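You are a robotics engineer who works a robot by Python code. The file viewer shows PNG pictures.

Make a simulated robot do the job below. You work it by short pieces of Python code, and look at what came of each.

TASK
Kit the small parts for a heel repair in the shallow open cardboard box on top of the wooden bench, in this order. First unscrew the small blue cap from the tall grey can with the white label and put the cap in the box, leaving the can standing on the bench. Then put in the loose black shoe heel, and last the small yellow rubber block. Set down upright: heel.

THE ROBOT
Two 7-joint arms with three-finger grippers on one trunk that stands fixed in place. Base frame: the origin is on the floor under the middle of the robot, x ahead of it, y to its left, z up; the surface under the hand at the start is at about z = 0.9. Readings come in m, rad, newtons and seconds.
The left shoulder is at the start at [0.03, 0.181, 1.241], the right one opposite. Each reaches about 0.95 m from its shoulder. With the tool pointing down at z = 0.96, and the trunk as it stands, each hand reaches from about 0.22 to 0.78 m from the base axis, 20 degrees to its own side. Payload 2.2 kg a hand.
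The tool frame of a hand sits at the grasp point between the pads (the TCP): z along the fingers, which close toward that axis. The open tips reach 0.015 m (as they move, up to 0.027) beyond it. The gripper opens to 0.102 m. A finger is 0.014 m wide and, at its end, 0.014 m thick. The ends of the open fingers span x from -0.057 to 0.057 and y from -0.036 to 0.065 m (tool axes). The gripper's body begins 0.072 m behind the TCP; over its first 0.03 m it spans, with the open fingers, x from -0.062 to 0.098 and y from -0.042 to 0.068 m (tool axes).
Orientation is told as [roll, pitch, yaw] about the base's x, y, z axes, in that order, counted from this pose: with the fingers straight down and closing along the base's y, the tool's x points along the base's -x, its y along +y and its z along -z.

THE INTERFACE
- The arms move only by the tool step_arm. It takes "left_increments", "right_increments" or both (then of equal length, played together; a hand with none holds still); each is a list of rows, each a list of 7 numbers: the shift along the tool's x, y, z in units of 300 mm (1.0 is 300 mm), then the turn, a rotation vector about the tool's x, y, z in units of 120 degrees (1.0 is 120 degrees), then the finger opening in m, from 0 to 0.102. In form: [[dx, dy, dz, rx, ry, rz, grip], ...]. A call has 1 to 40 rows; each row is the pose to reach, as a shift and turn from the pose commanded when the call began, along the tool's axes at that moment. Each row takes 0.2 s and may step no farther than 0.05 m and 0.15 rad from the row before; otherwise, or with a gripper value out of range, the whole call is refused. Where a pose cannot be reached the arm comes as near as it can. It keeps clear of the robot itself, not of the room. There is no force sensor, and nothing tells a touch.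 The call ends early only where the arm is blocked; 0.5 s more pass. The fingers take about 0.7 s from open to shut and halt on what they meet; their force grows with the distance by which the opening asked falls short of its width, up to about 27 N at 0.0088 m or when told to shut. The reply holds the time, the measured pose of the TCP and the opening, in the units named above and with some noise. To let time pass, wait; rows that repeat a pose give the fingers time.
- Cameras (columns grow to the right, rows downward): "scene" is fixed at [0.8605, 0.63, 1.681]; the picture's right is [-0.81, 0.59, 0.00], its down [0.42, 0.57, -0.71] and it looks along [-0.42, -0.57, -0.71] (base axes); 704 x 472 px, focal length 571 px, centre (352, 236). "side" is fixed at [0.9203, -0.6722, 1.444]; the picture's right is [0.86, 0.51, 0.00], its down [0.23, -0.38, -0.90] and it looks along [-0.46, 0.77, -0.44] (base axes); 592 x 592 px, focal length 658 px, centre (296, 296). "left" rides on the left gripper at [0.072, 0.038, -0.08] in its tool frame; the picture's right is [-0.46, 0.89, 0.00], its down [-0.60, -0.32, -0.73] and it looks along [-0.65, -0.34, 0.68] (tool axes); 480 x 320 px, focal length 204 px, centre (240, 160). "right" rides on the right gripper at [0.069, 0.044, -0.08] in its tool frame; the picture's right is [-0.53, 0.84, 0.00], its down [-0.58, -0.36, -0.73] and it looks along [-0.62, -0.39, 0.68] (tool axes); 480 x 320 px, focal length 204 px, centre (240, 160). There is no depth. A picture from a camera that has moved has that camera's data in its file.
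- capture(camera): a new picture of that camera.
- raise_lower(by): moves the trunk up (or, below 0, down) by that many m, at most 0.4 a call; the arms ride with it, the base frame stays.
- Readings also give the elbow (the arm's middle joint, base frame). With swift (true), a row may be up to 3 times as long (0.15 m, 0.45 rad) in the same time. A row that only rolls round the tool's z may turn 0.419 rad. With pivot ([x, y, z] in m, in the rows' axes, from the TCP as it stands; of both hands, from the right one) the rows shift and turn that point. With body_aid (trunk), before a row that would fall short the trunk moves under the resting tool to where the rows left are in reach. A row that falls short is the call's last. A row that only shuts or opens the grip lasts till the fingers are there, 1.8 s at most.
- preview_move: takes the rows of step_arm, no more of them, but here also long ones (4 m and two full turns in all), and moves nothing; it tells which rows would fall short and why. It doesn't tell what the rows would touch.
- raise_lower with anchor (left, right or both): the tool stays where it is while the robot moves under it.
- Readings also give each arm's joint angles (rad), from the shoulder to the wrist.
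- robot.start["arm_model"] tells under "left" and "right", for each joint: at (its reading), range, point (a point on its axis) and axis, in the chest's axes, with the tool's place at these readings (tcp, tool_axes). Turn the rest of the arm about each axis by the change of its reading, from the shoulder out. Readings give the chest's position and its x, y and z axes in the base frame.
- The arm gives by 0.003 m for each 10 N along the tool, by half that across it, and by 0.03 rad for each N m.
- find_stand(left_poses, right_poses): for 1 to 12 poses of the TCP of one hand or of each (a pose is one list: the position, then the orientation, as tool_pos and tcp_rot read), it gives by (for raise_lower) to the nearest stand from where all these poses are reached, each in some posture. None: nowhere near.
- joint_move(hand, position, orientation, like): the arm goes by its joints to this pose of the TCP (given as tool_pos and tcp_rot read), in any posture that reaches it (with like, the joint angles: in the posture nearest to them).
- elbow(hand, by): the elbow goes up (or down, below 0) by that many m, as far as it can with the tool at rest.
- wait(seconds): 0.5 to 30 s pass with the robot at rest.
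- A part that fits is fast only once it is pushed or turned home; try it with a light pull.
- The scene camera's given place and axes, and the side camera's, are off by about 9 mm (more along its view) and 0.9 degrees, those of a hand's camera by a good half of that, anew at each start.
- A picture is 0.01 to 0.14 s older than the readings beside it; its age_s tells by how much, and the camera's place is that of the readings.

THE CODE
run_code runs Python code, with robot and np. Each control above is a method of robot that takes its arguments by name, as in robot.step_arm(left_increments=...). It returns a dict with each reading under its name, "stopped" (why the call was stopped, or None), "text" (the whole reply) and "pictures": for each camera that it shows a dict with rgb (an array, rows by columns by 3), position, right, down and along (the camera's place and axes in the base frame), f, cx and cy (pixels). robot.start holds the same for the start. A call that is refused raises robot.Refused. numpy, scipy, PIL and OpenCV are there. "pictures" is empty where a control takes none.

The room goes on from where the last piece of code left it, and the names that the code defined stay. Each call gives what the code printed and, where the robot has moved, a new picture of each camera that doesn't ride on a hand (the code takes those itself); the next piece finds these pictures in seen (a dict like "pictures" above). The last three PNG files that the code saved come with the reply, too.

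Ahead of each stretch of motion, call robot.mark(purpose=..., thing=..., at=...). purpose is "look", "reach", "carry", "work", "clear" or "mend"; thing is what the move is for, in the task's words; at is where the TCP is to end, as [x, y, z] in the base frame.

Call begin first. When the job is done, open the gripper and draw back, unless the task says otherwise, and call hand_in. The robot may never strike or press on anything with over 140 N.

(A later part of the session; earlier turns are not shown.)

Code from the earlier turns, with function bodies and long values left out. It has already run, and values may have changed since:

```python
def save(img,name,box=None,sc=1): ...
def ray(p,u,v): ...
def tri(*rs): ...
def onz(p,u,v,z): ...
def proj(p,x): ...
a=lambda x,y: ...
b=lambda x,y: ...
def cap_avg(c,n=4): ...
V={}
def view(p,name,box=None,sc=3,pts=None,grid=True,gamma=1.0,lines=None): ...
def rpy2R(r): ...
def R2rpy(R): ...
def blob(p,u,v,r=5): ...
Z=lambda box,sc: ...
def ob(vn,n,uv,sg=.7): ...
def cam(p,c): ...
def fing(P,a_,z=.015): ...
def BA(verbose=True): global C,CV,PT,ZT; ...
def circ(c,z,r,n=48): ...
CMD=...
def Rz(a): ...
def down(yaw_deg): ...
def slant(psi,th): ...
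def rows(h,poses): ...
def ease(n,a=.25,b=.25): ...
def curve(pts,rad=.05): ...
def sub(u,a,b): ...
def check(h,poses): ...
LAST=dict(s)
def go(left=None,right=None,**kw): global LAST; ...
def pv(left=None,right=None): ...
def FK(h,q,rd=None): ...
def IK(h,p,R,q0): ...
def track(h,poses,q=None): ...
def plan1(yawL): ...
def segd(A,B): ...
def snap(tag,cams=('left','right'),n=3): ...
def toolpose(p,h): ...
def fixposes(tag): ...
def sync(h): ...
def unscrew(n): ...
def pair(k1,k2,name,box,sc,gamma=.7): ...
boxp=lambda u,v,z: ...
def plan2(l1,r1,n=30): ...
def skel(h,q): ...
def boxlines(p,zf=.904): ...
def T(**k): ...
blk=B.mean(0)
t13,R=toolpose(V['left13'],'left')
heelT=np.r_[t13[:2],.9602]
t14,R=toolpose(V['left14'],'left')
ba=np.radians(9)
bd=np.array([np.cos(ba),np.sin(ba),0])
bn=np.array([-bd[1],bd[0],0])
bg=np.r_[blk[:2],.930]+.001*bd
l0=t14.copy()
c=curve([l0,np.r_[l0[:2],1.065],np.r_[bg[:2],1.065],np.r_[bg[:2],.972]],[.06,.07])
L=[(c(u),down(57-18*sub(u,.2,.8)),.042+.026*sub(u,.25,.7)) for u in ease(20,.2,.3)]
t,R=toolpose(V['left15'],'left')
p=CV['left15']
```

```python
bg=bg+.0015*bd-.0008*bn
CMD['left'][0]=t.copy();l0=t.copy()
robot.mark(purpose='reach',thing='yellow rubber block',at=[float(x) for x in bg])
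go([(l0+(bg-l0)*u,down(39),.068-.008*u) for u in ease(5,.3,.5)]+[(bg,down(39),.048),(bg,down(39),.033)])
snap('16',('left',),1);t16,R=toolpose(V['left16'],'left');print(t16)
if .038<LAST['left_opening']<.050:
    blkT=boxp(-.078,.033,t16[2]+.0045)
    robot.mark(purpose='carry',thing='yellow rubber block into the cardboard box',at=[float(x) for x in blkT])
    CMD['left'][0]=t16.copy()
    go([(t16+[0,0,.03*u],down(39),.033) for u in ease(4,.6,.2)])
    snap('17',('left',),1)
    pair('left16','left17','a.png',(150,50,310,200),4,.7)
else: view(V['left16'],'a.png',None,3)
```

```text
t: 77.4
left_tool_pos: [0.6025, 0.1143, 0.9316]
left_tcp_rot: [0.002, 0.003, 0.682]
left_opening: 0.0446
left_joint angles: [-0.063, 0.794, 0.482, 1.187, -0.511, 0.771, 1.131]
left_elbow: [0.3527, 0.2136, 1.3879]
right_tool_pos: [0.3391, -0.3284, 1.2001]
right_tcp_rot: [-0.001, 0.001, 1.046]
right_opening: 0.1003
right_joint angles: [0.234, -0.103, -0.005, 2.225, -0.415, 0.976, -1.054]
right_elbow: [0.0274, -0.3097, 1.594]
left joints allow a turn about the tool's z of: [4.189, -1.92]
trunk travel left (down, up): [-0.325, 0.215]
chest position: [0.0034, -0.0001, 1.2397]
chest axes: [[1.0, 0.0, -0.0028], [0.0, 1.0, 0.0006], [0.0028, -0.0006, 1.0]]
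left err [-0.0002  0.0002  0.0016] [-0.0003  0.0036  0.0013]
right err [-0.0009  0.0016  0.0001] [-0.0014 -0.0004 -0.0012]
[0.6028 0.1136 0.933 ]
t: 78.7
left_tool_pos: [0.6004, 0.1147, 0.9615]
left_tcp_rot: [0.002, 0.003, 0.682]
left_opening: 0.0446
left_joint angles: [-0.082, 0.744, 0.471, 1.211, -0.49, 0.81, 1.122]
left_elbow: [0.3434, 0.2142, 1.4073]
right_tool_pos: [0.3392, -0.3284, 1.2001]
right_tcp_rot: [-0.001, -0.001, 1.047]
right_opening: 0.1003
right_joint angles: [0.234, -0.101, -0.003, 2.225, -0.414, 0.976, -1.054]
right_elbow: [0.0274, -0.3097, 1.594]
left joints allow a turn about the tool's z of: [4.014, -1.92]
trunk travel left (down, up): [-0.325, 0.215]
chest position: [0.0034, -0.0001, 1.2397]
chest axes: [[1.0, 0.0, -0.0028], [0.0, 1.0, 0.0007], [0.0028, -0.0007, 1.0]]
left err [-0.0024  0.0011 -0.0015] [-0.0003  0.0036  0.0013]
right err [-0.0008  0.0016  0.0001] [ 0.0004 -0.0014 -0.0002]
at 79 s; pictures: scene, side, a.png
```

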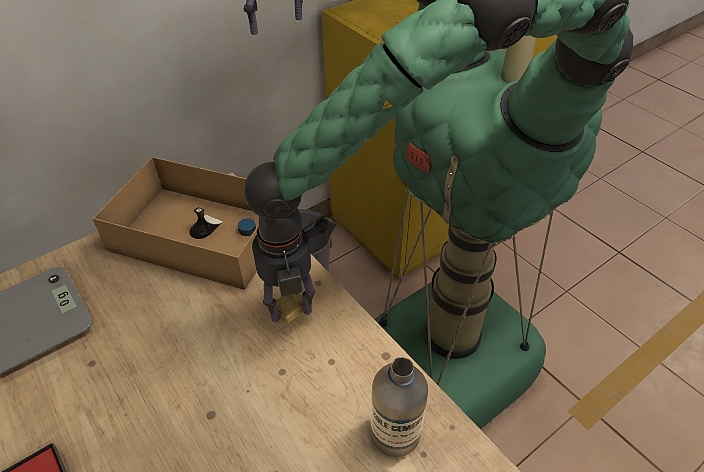

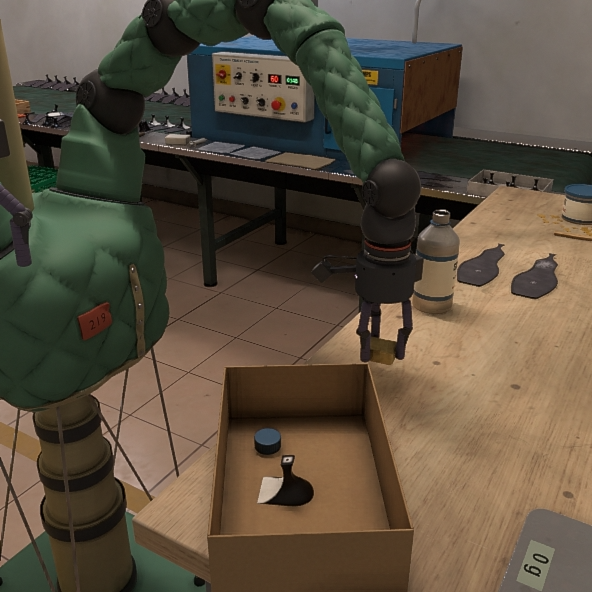

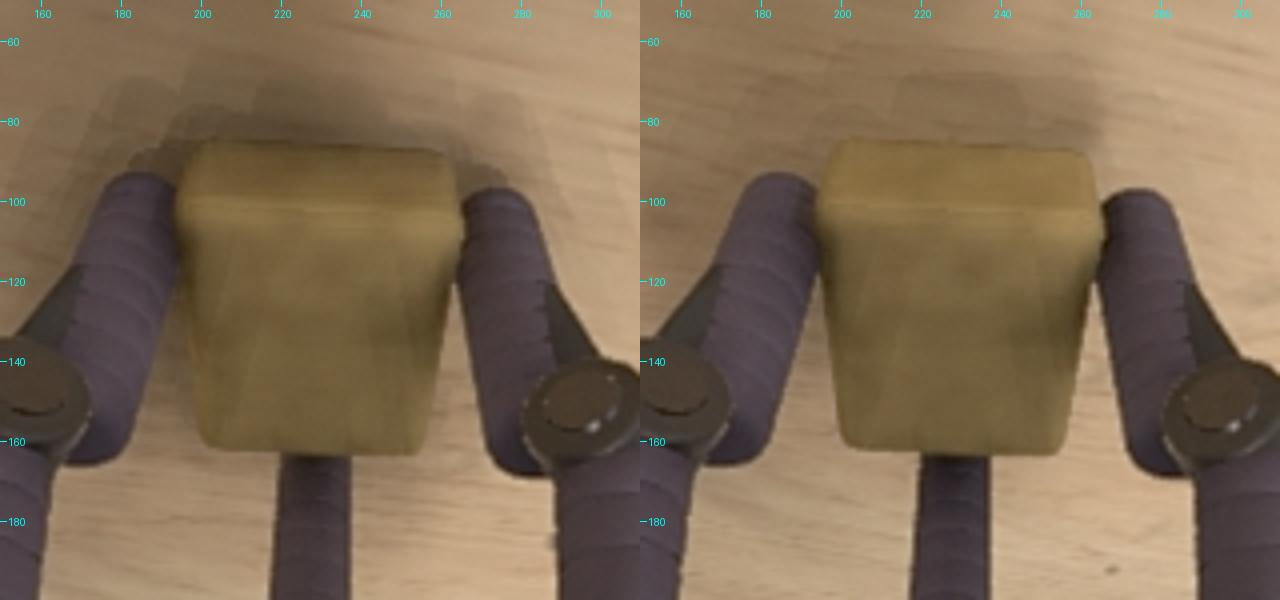

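```python
blkT=boxp(-.075,.027,t16[2]+.0045);print(blkT)
l0=CMD['left'][0].copy()
c=curve([l0,np.r_[l0[:2],1.075],np.r_[blkT[:2],1.075],blkT],[.06,.055])
L=[(c(u),down(39),.033) for u in ease(26,.15,.45)];print(check('left',L))
robot.mark(purpose='carry',thing='yellow rubber block into the cardboard box',at=[float(x) for x in blkT])
go(L+[(blkT,down(39),.058)])
snap('18',('left','side'),1);t18,R=toolpose(V['left18'],'left');print(t18)
view(V['left18'],'a.png',None,3,gamma=.7)
view(V['side18'],'b.png',(220,380,400,520),6,gamma=.6)
```

```text
[ 0.6132 -0.0869  0.9375]
(np.float64(0.0224), 0.0)
t: 84.5
left_tool_pos: [0.6115, -0.0873, 0.937]
left_tcp_rot: [-0.003, 0.0, 0.682]
left_opening: 0.0561
left_joint angles: [-0.37, 1.089, 0.391, 0.904, -0.41, 0.927, 1.328]
left_elbow: [0.3605, 0.0822, 1.3485]
right_tool_pos: [0.3391, -0.3289, 1.2]
right_tcp_rot: [-0.001, -0.003, 1.047]
right_opening: 0.1003
right_joint angles: [0.232, -0.103, -0.003, 2.225, -0.415, 0.976, -1.052]
right_elbow: [0.0274, -0.3097, 1.594]
left joints allow a turn about the tool's z of: [4.363, -1.571]
trunk travel left (down, up): [-0.325, 0.215]
chest position: [0.0034, -0.0027, 1.24]
chest axes: [[1.0, 0.0, -0.0029], [0.0, 1.0, 0.0014], [0.0029, -0.0014, 1.0]]
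left err [-0.0017 -0.0004 -0.0005] [-0.0023 -0.0019  0.0013]
right err [-0.0009  0.0011  0.    ] [ 0.0021 -0.0024 -0.0002]
[ 0.6118 -0.0871  0.936 ]
at 85 s; pictures: scene, side, a.png, b.png
```

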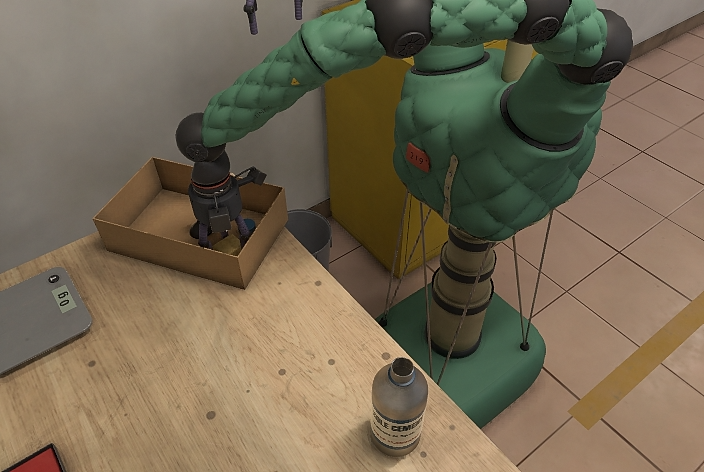

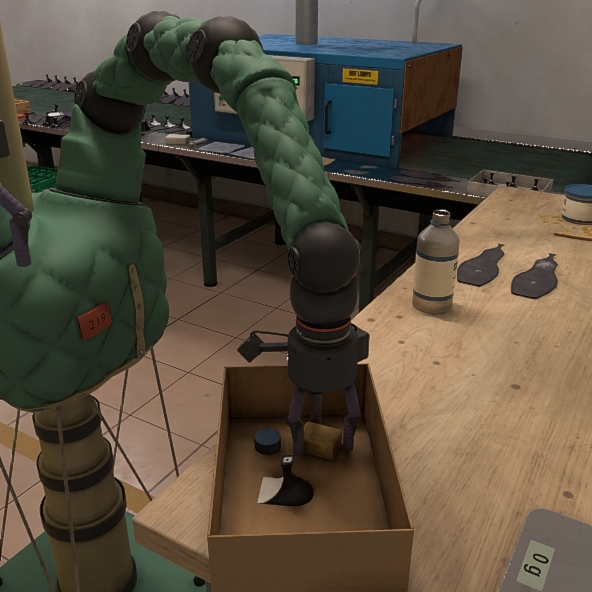

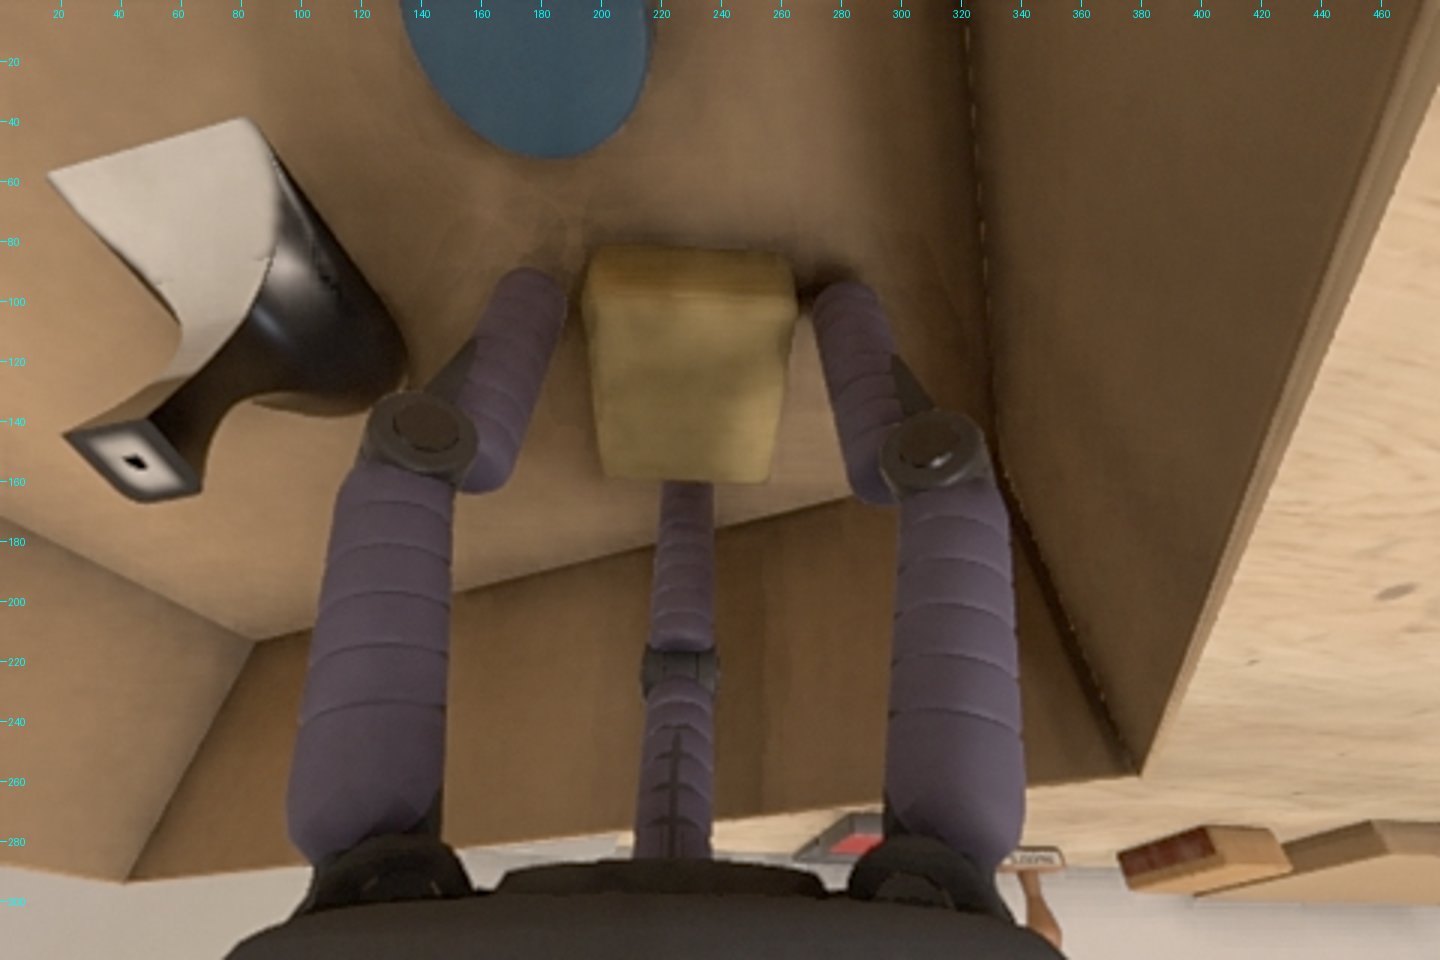

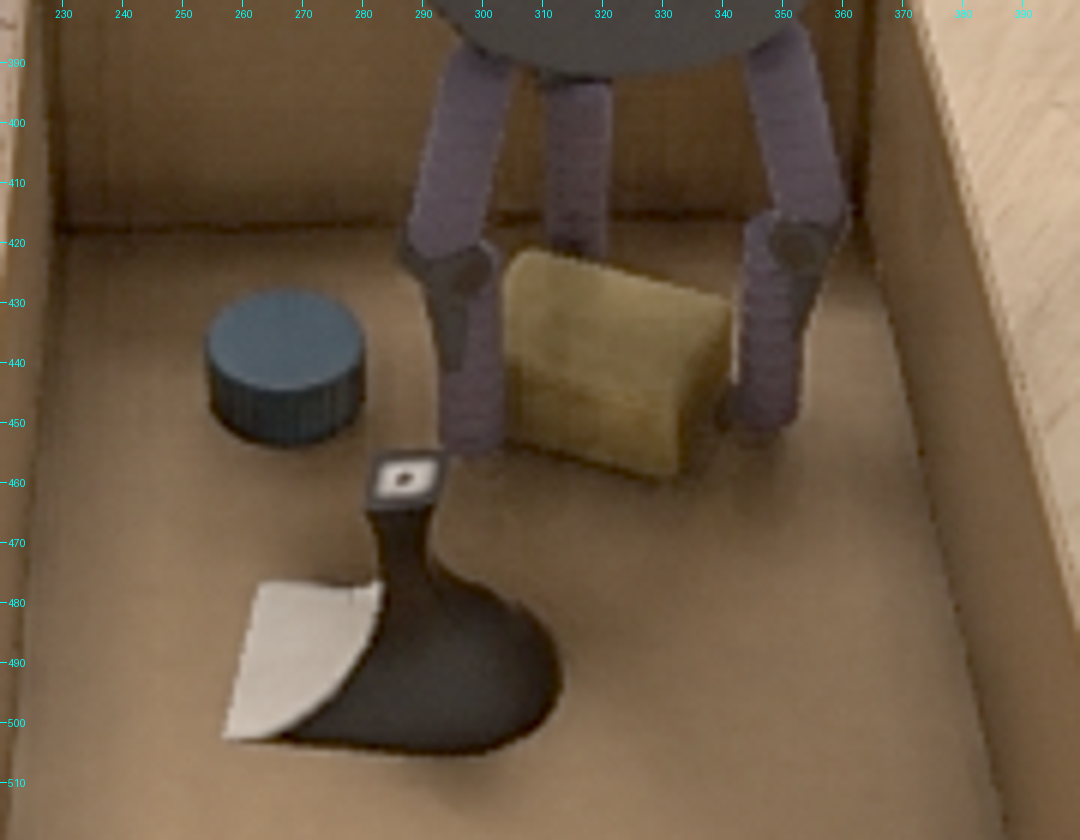

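```python
l0=CMD['left'][0].copy();end=np.array([.50,.04,1.18])
c=curve([l0,np.r_[l0[:2],1.10],end],.07)
L=[(c(u),down(39),.058+.042*sub(c(u)[2],1.04,1.13)) for u in ease(14,.3,.3)];print(check('left',L))
robot.mark(purpose='clear',thing='yellow rubber block and cardboard box',at=[float(x) for x in end])
go(L)
snap('19',('scene','side'),2)
pair('scene0','scene19','a.png',(340,335,450,470),6,.8)
view(V['side19'],'b.png',(200,340,430,560),5,gamma=.7)
pair('scene0','scene19','c.png',(80,145,300,300),3,.8)
```

```text
(np.float64(0.0343), 0.0)
t: 87.8
left_tool_pos: [0.499, 0.0393, 1.1785]
left_tcp_rot: [0.002, -0.003, 0.682]
left_opening: 0.0983
left_joint angles: [-0.389, 0.284, 0.456, 1.492, -0.374, 1.075, 1.276]
left_elbow: [0.2213, 0.2064, 1.541]
right_tool_pos: [0.3392, -0.3286, 1.2]
right_tcp_rot: [-0.001, -0.001, 1.047]
right_opening: 0.1003
right_joint angles: [0.234, -0.099, -0.003, 2.224, -0.415, 0.976, -1.054]
right_elbow: [0.0289, -0.3082, 1.5921]
left joints allow a turn about the tool's z of: [4.189, -1.745]
trunk travel left (down, up): [-0.325, 0.215]
chest position: [0.0027, -0.0003, 1.2397]
chest axes: [[1.0, 0.0, -0.0023], [0.0, 1.0, 0.0008], [0.0023, -0.0008, 1.0]]
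left err [-0.001  -0.0007 -0.0015] [ 0.0034 -0.0011  0.0013]
right err [-0.0008  0.0014  0.    ] [ 0.0004 -0.0014 -0.0002]
at 88 s; pictures: scene, side, a.png, b.png, c.png
```

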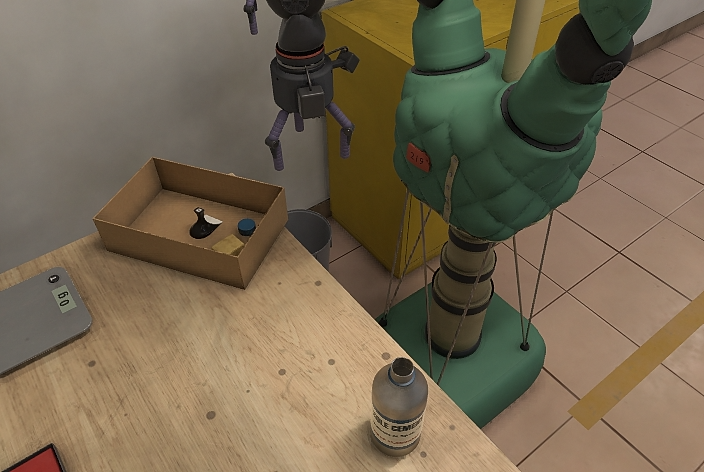

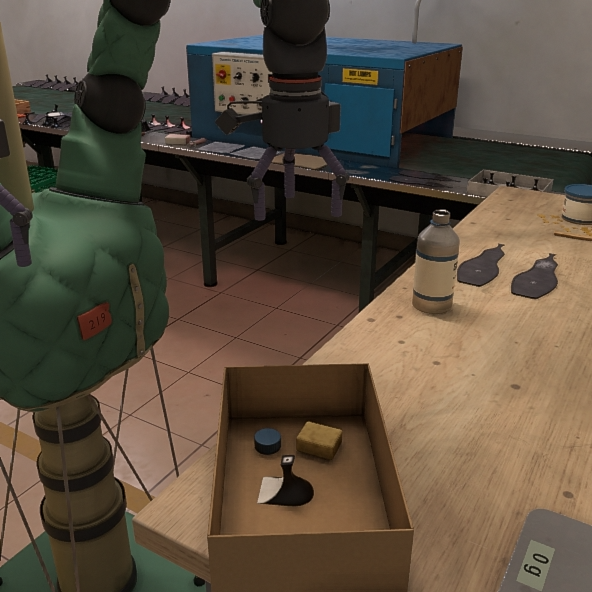

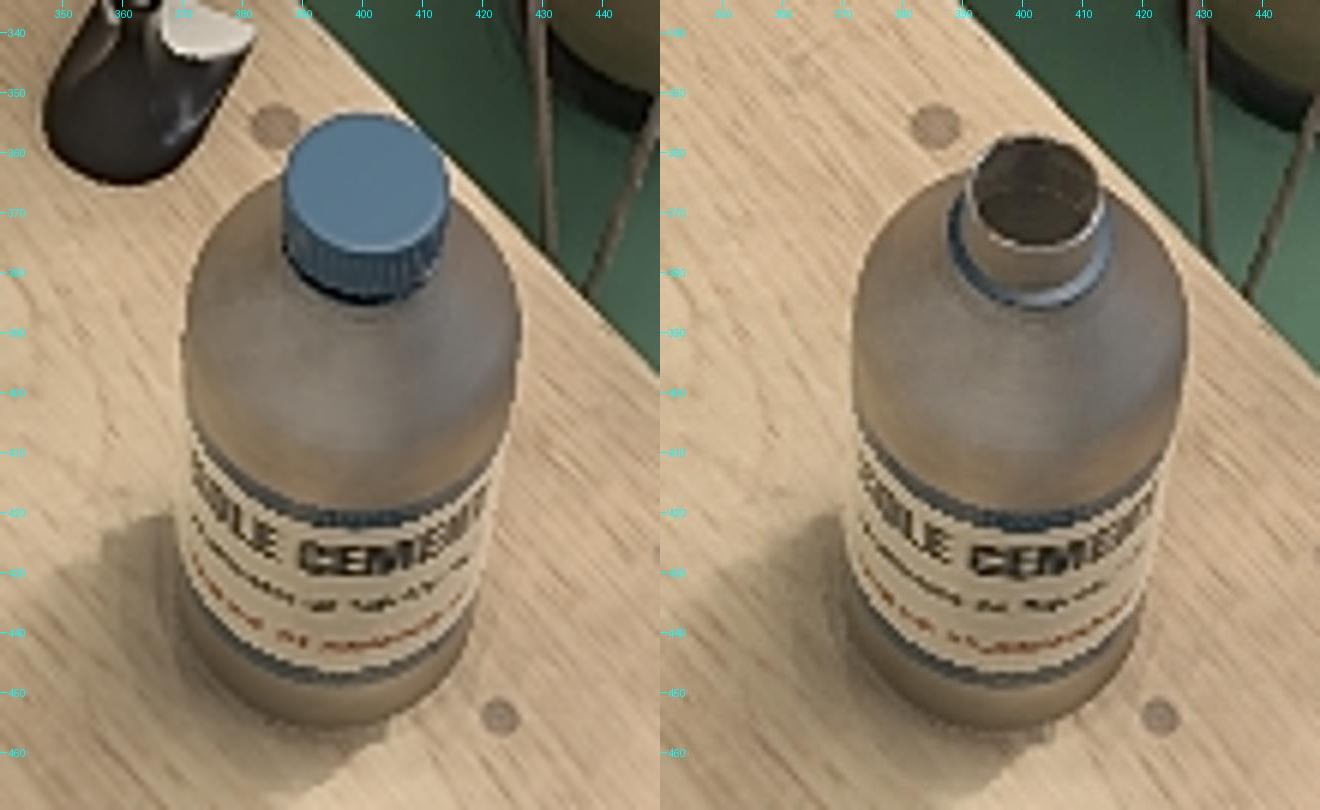

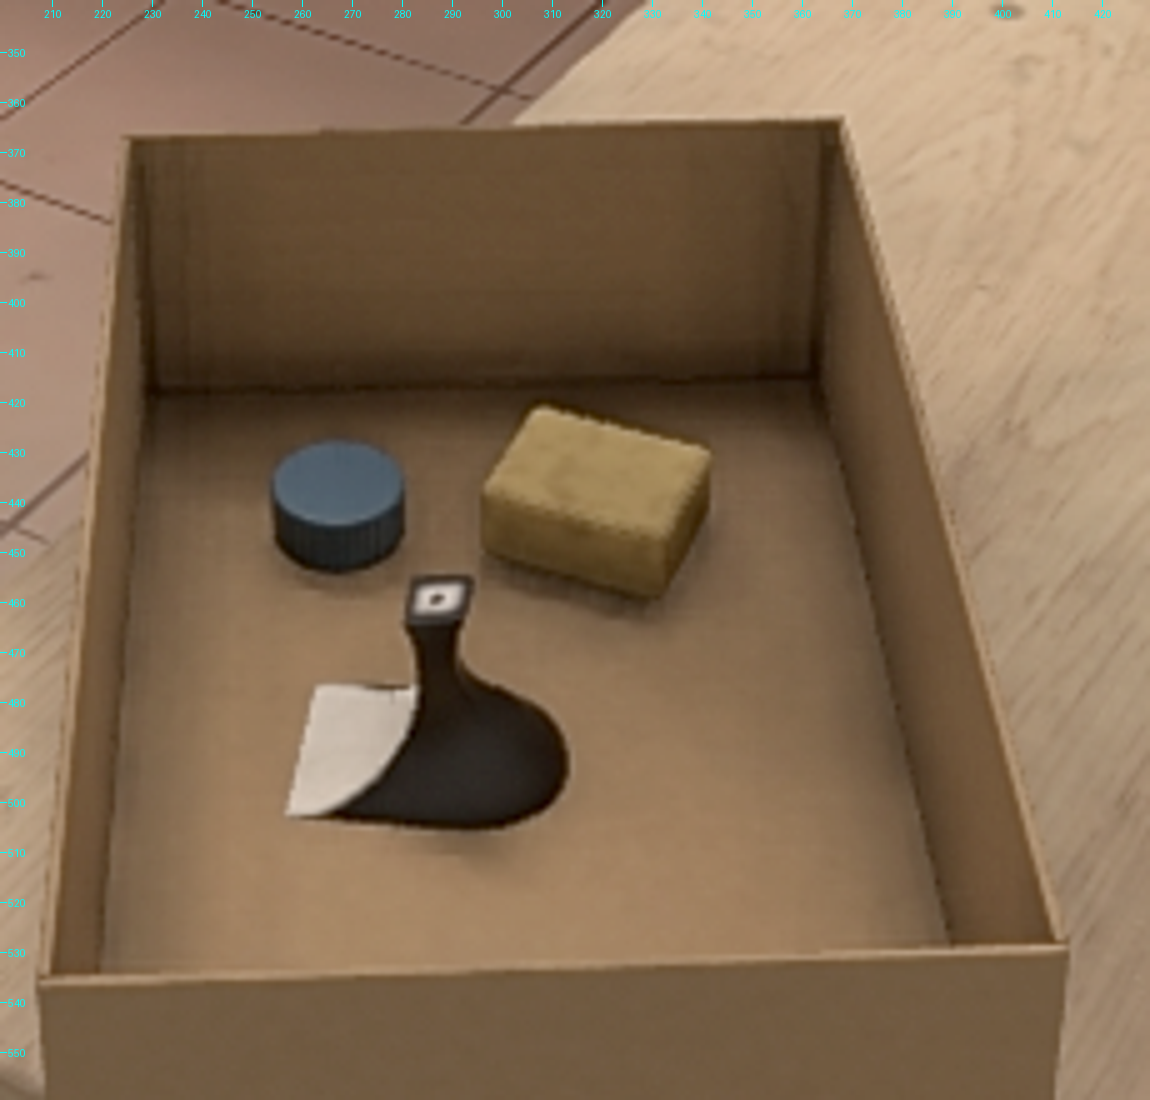

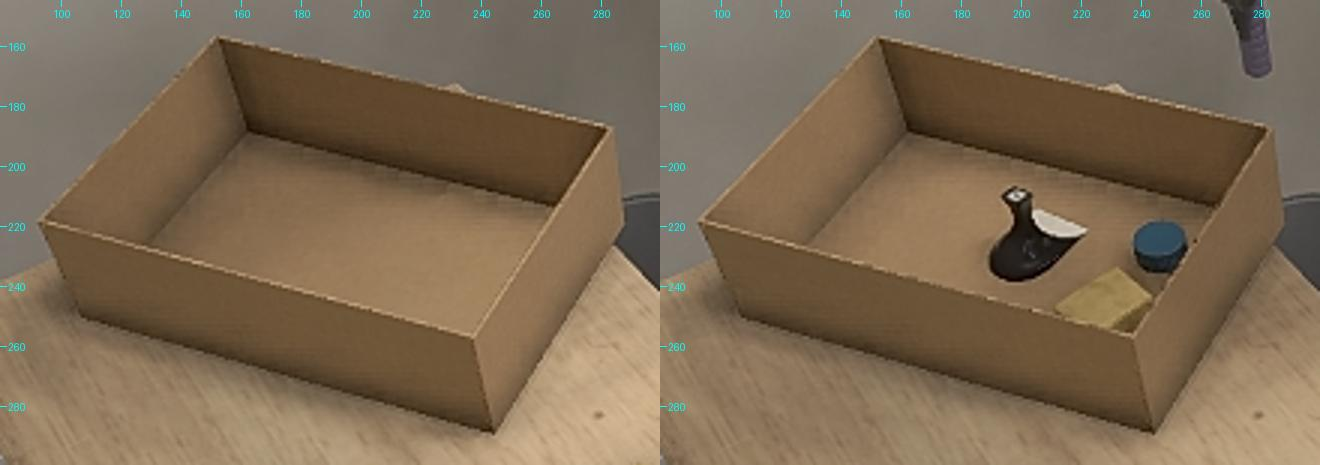

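Request:
hand_in()

```text
Handed in.
```

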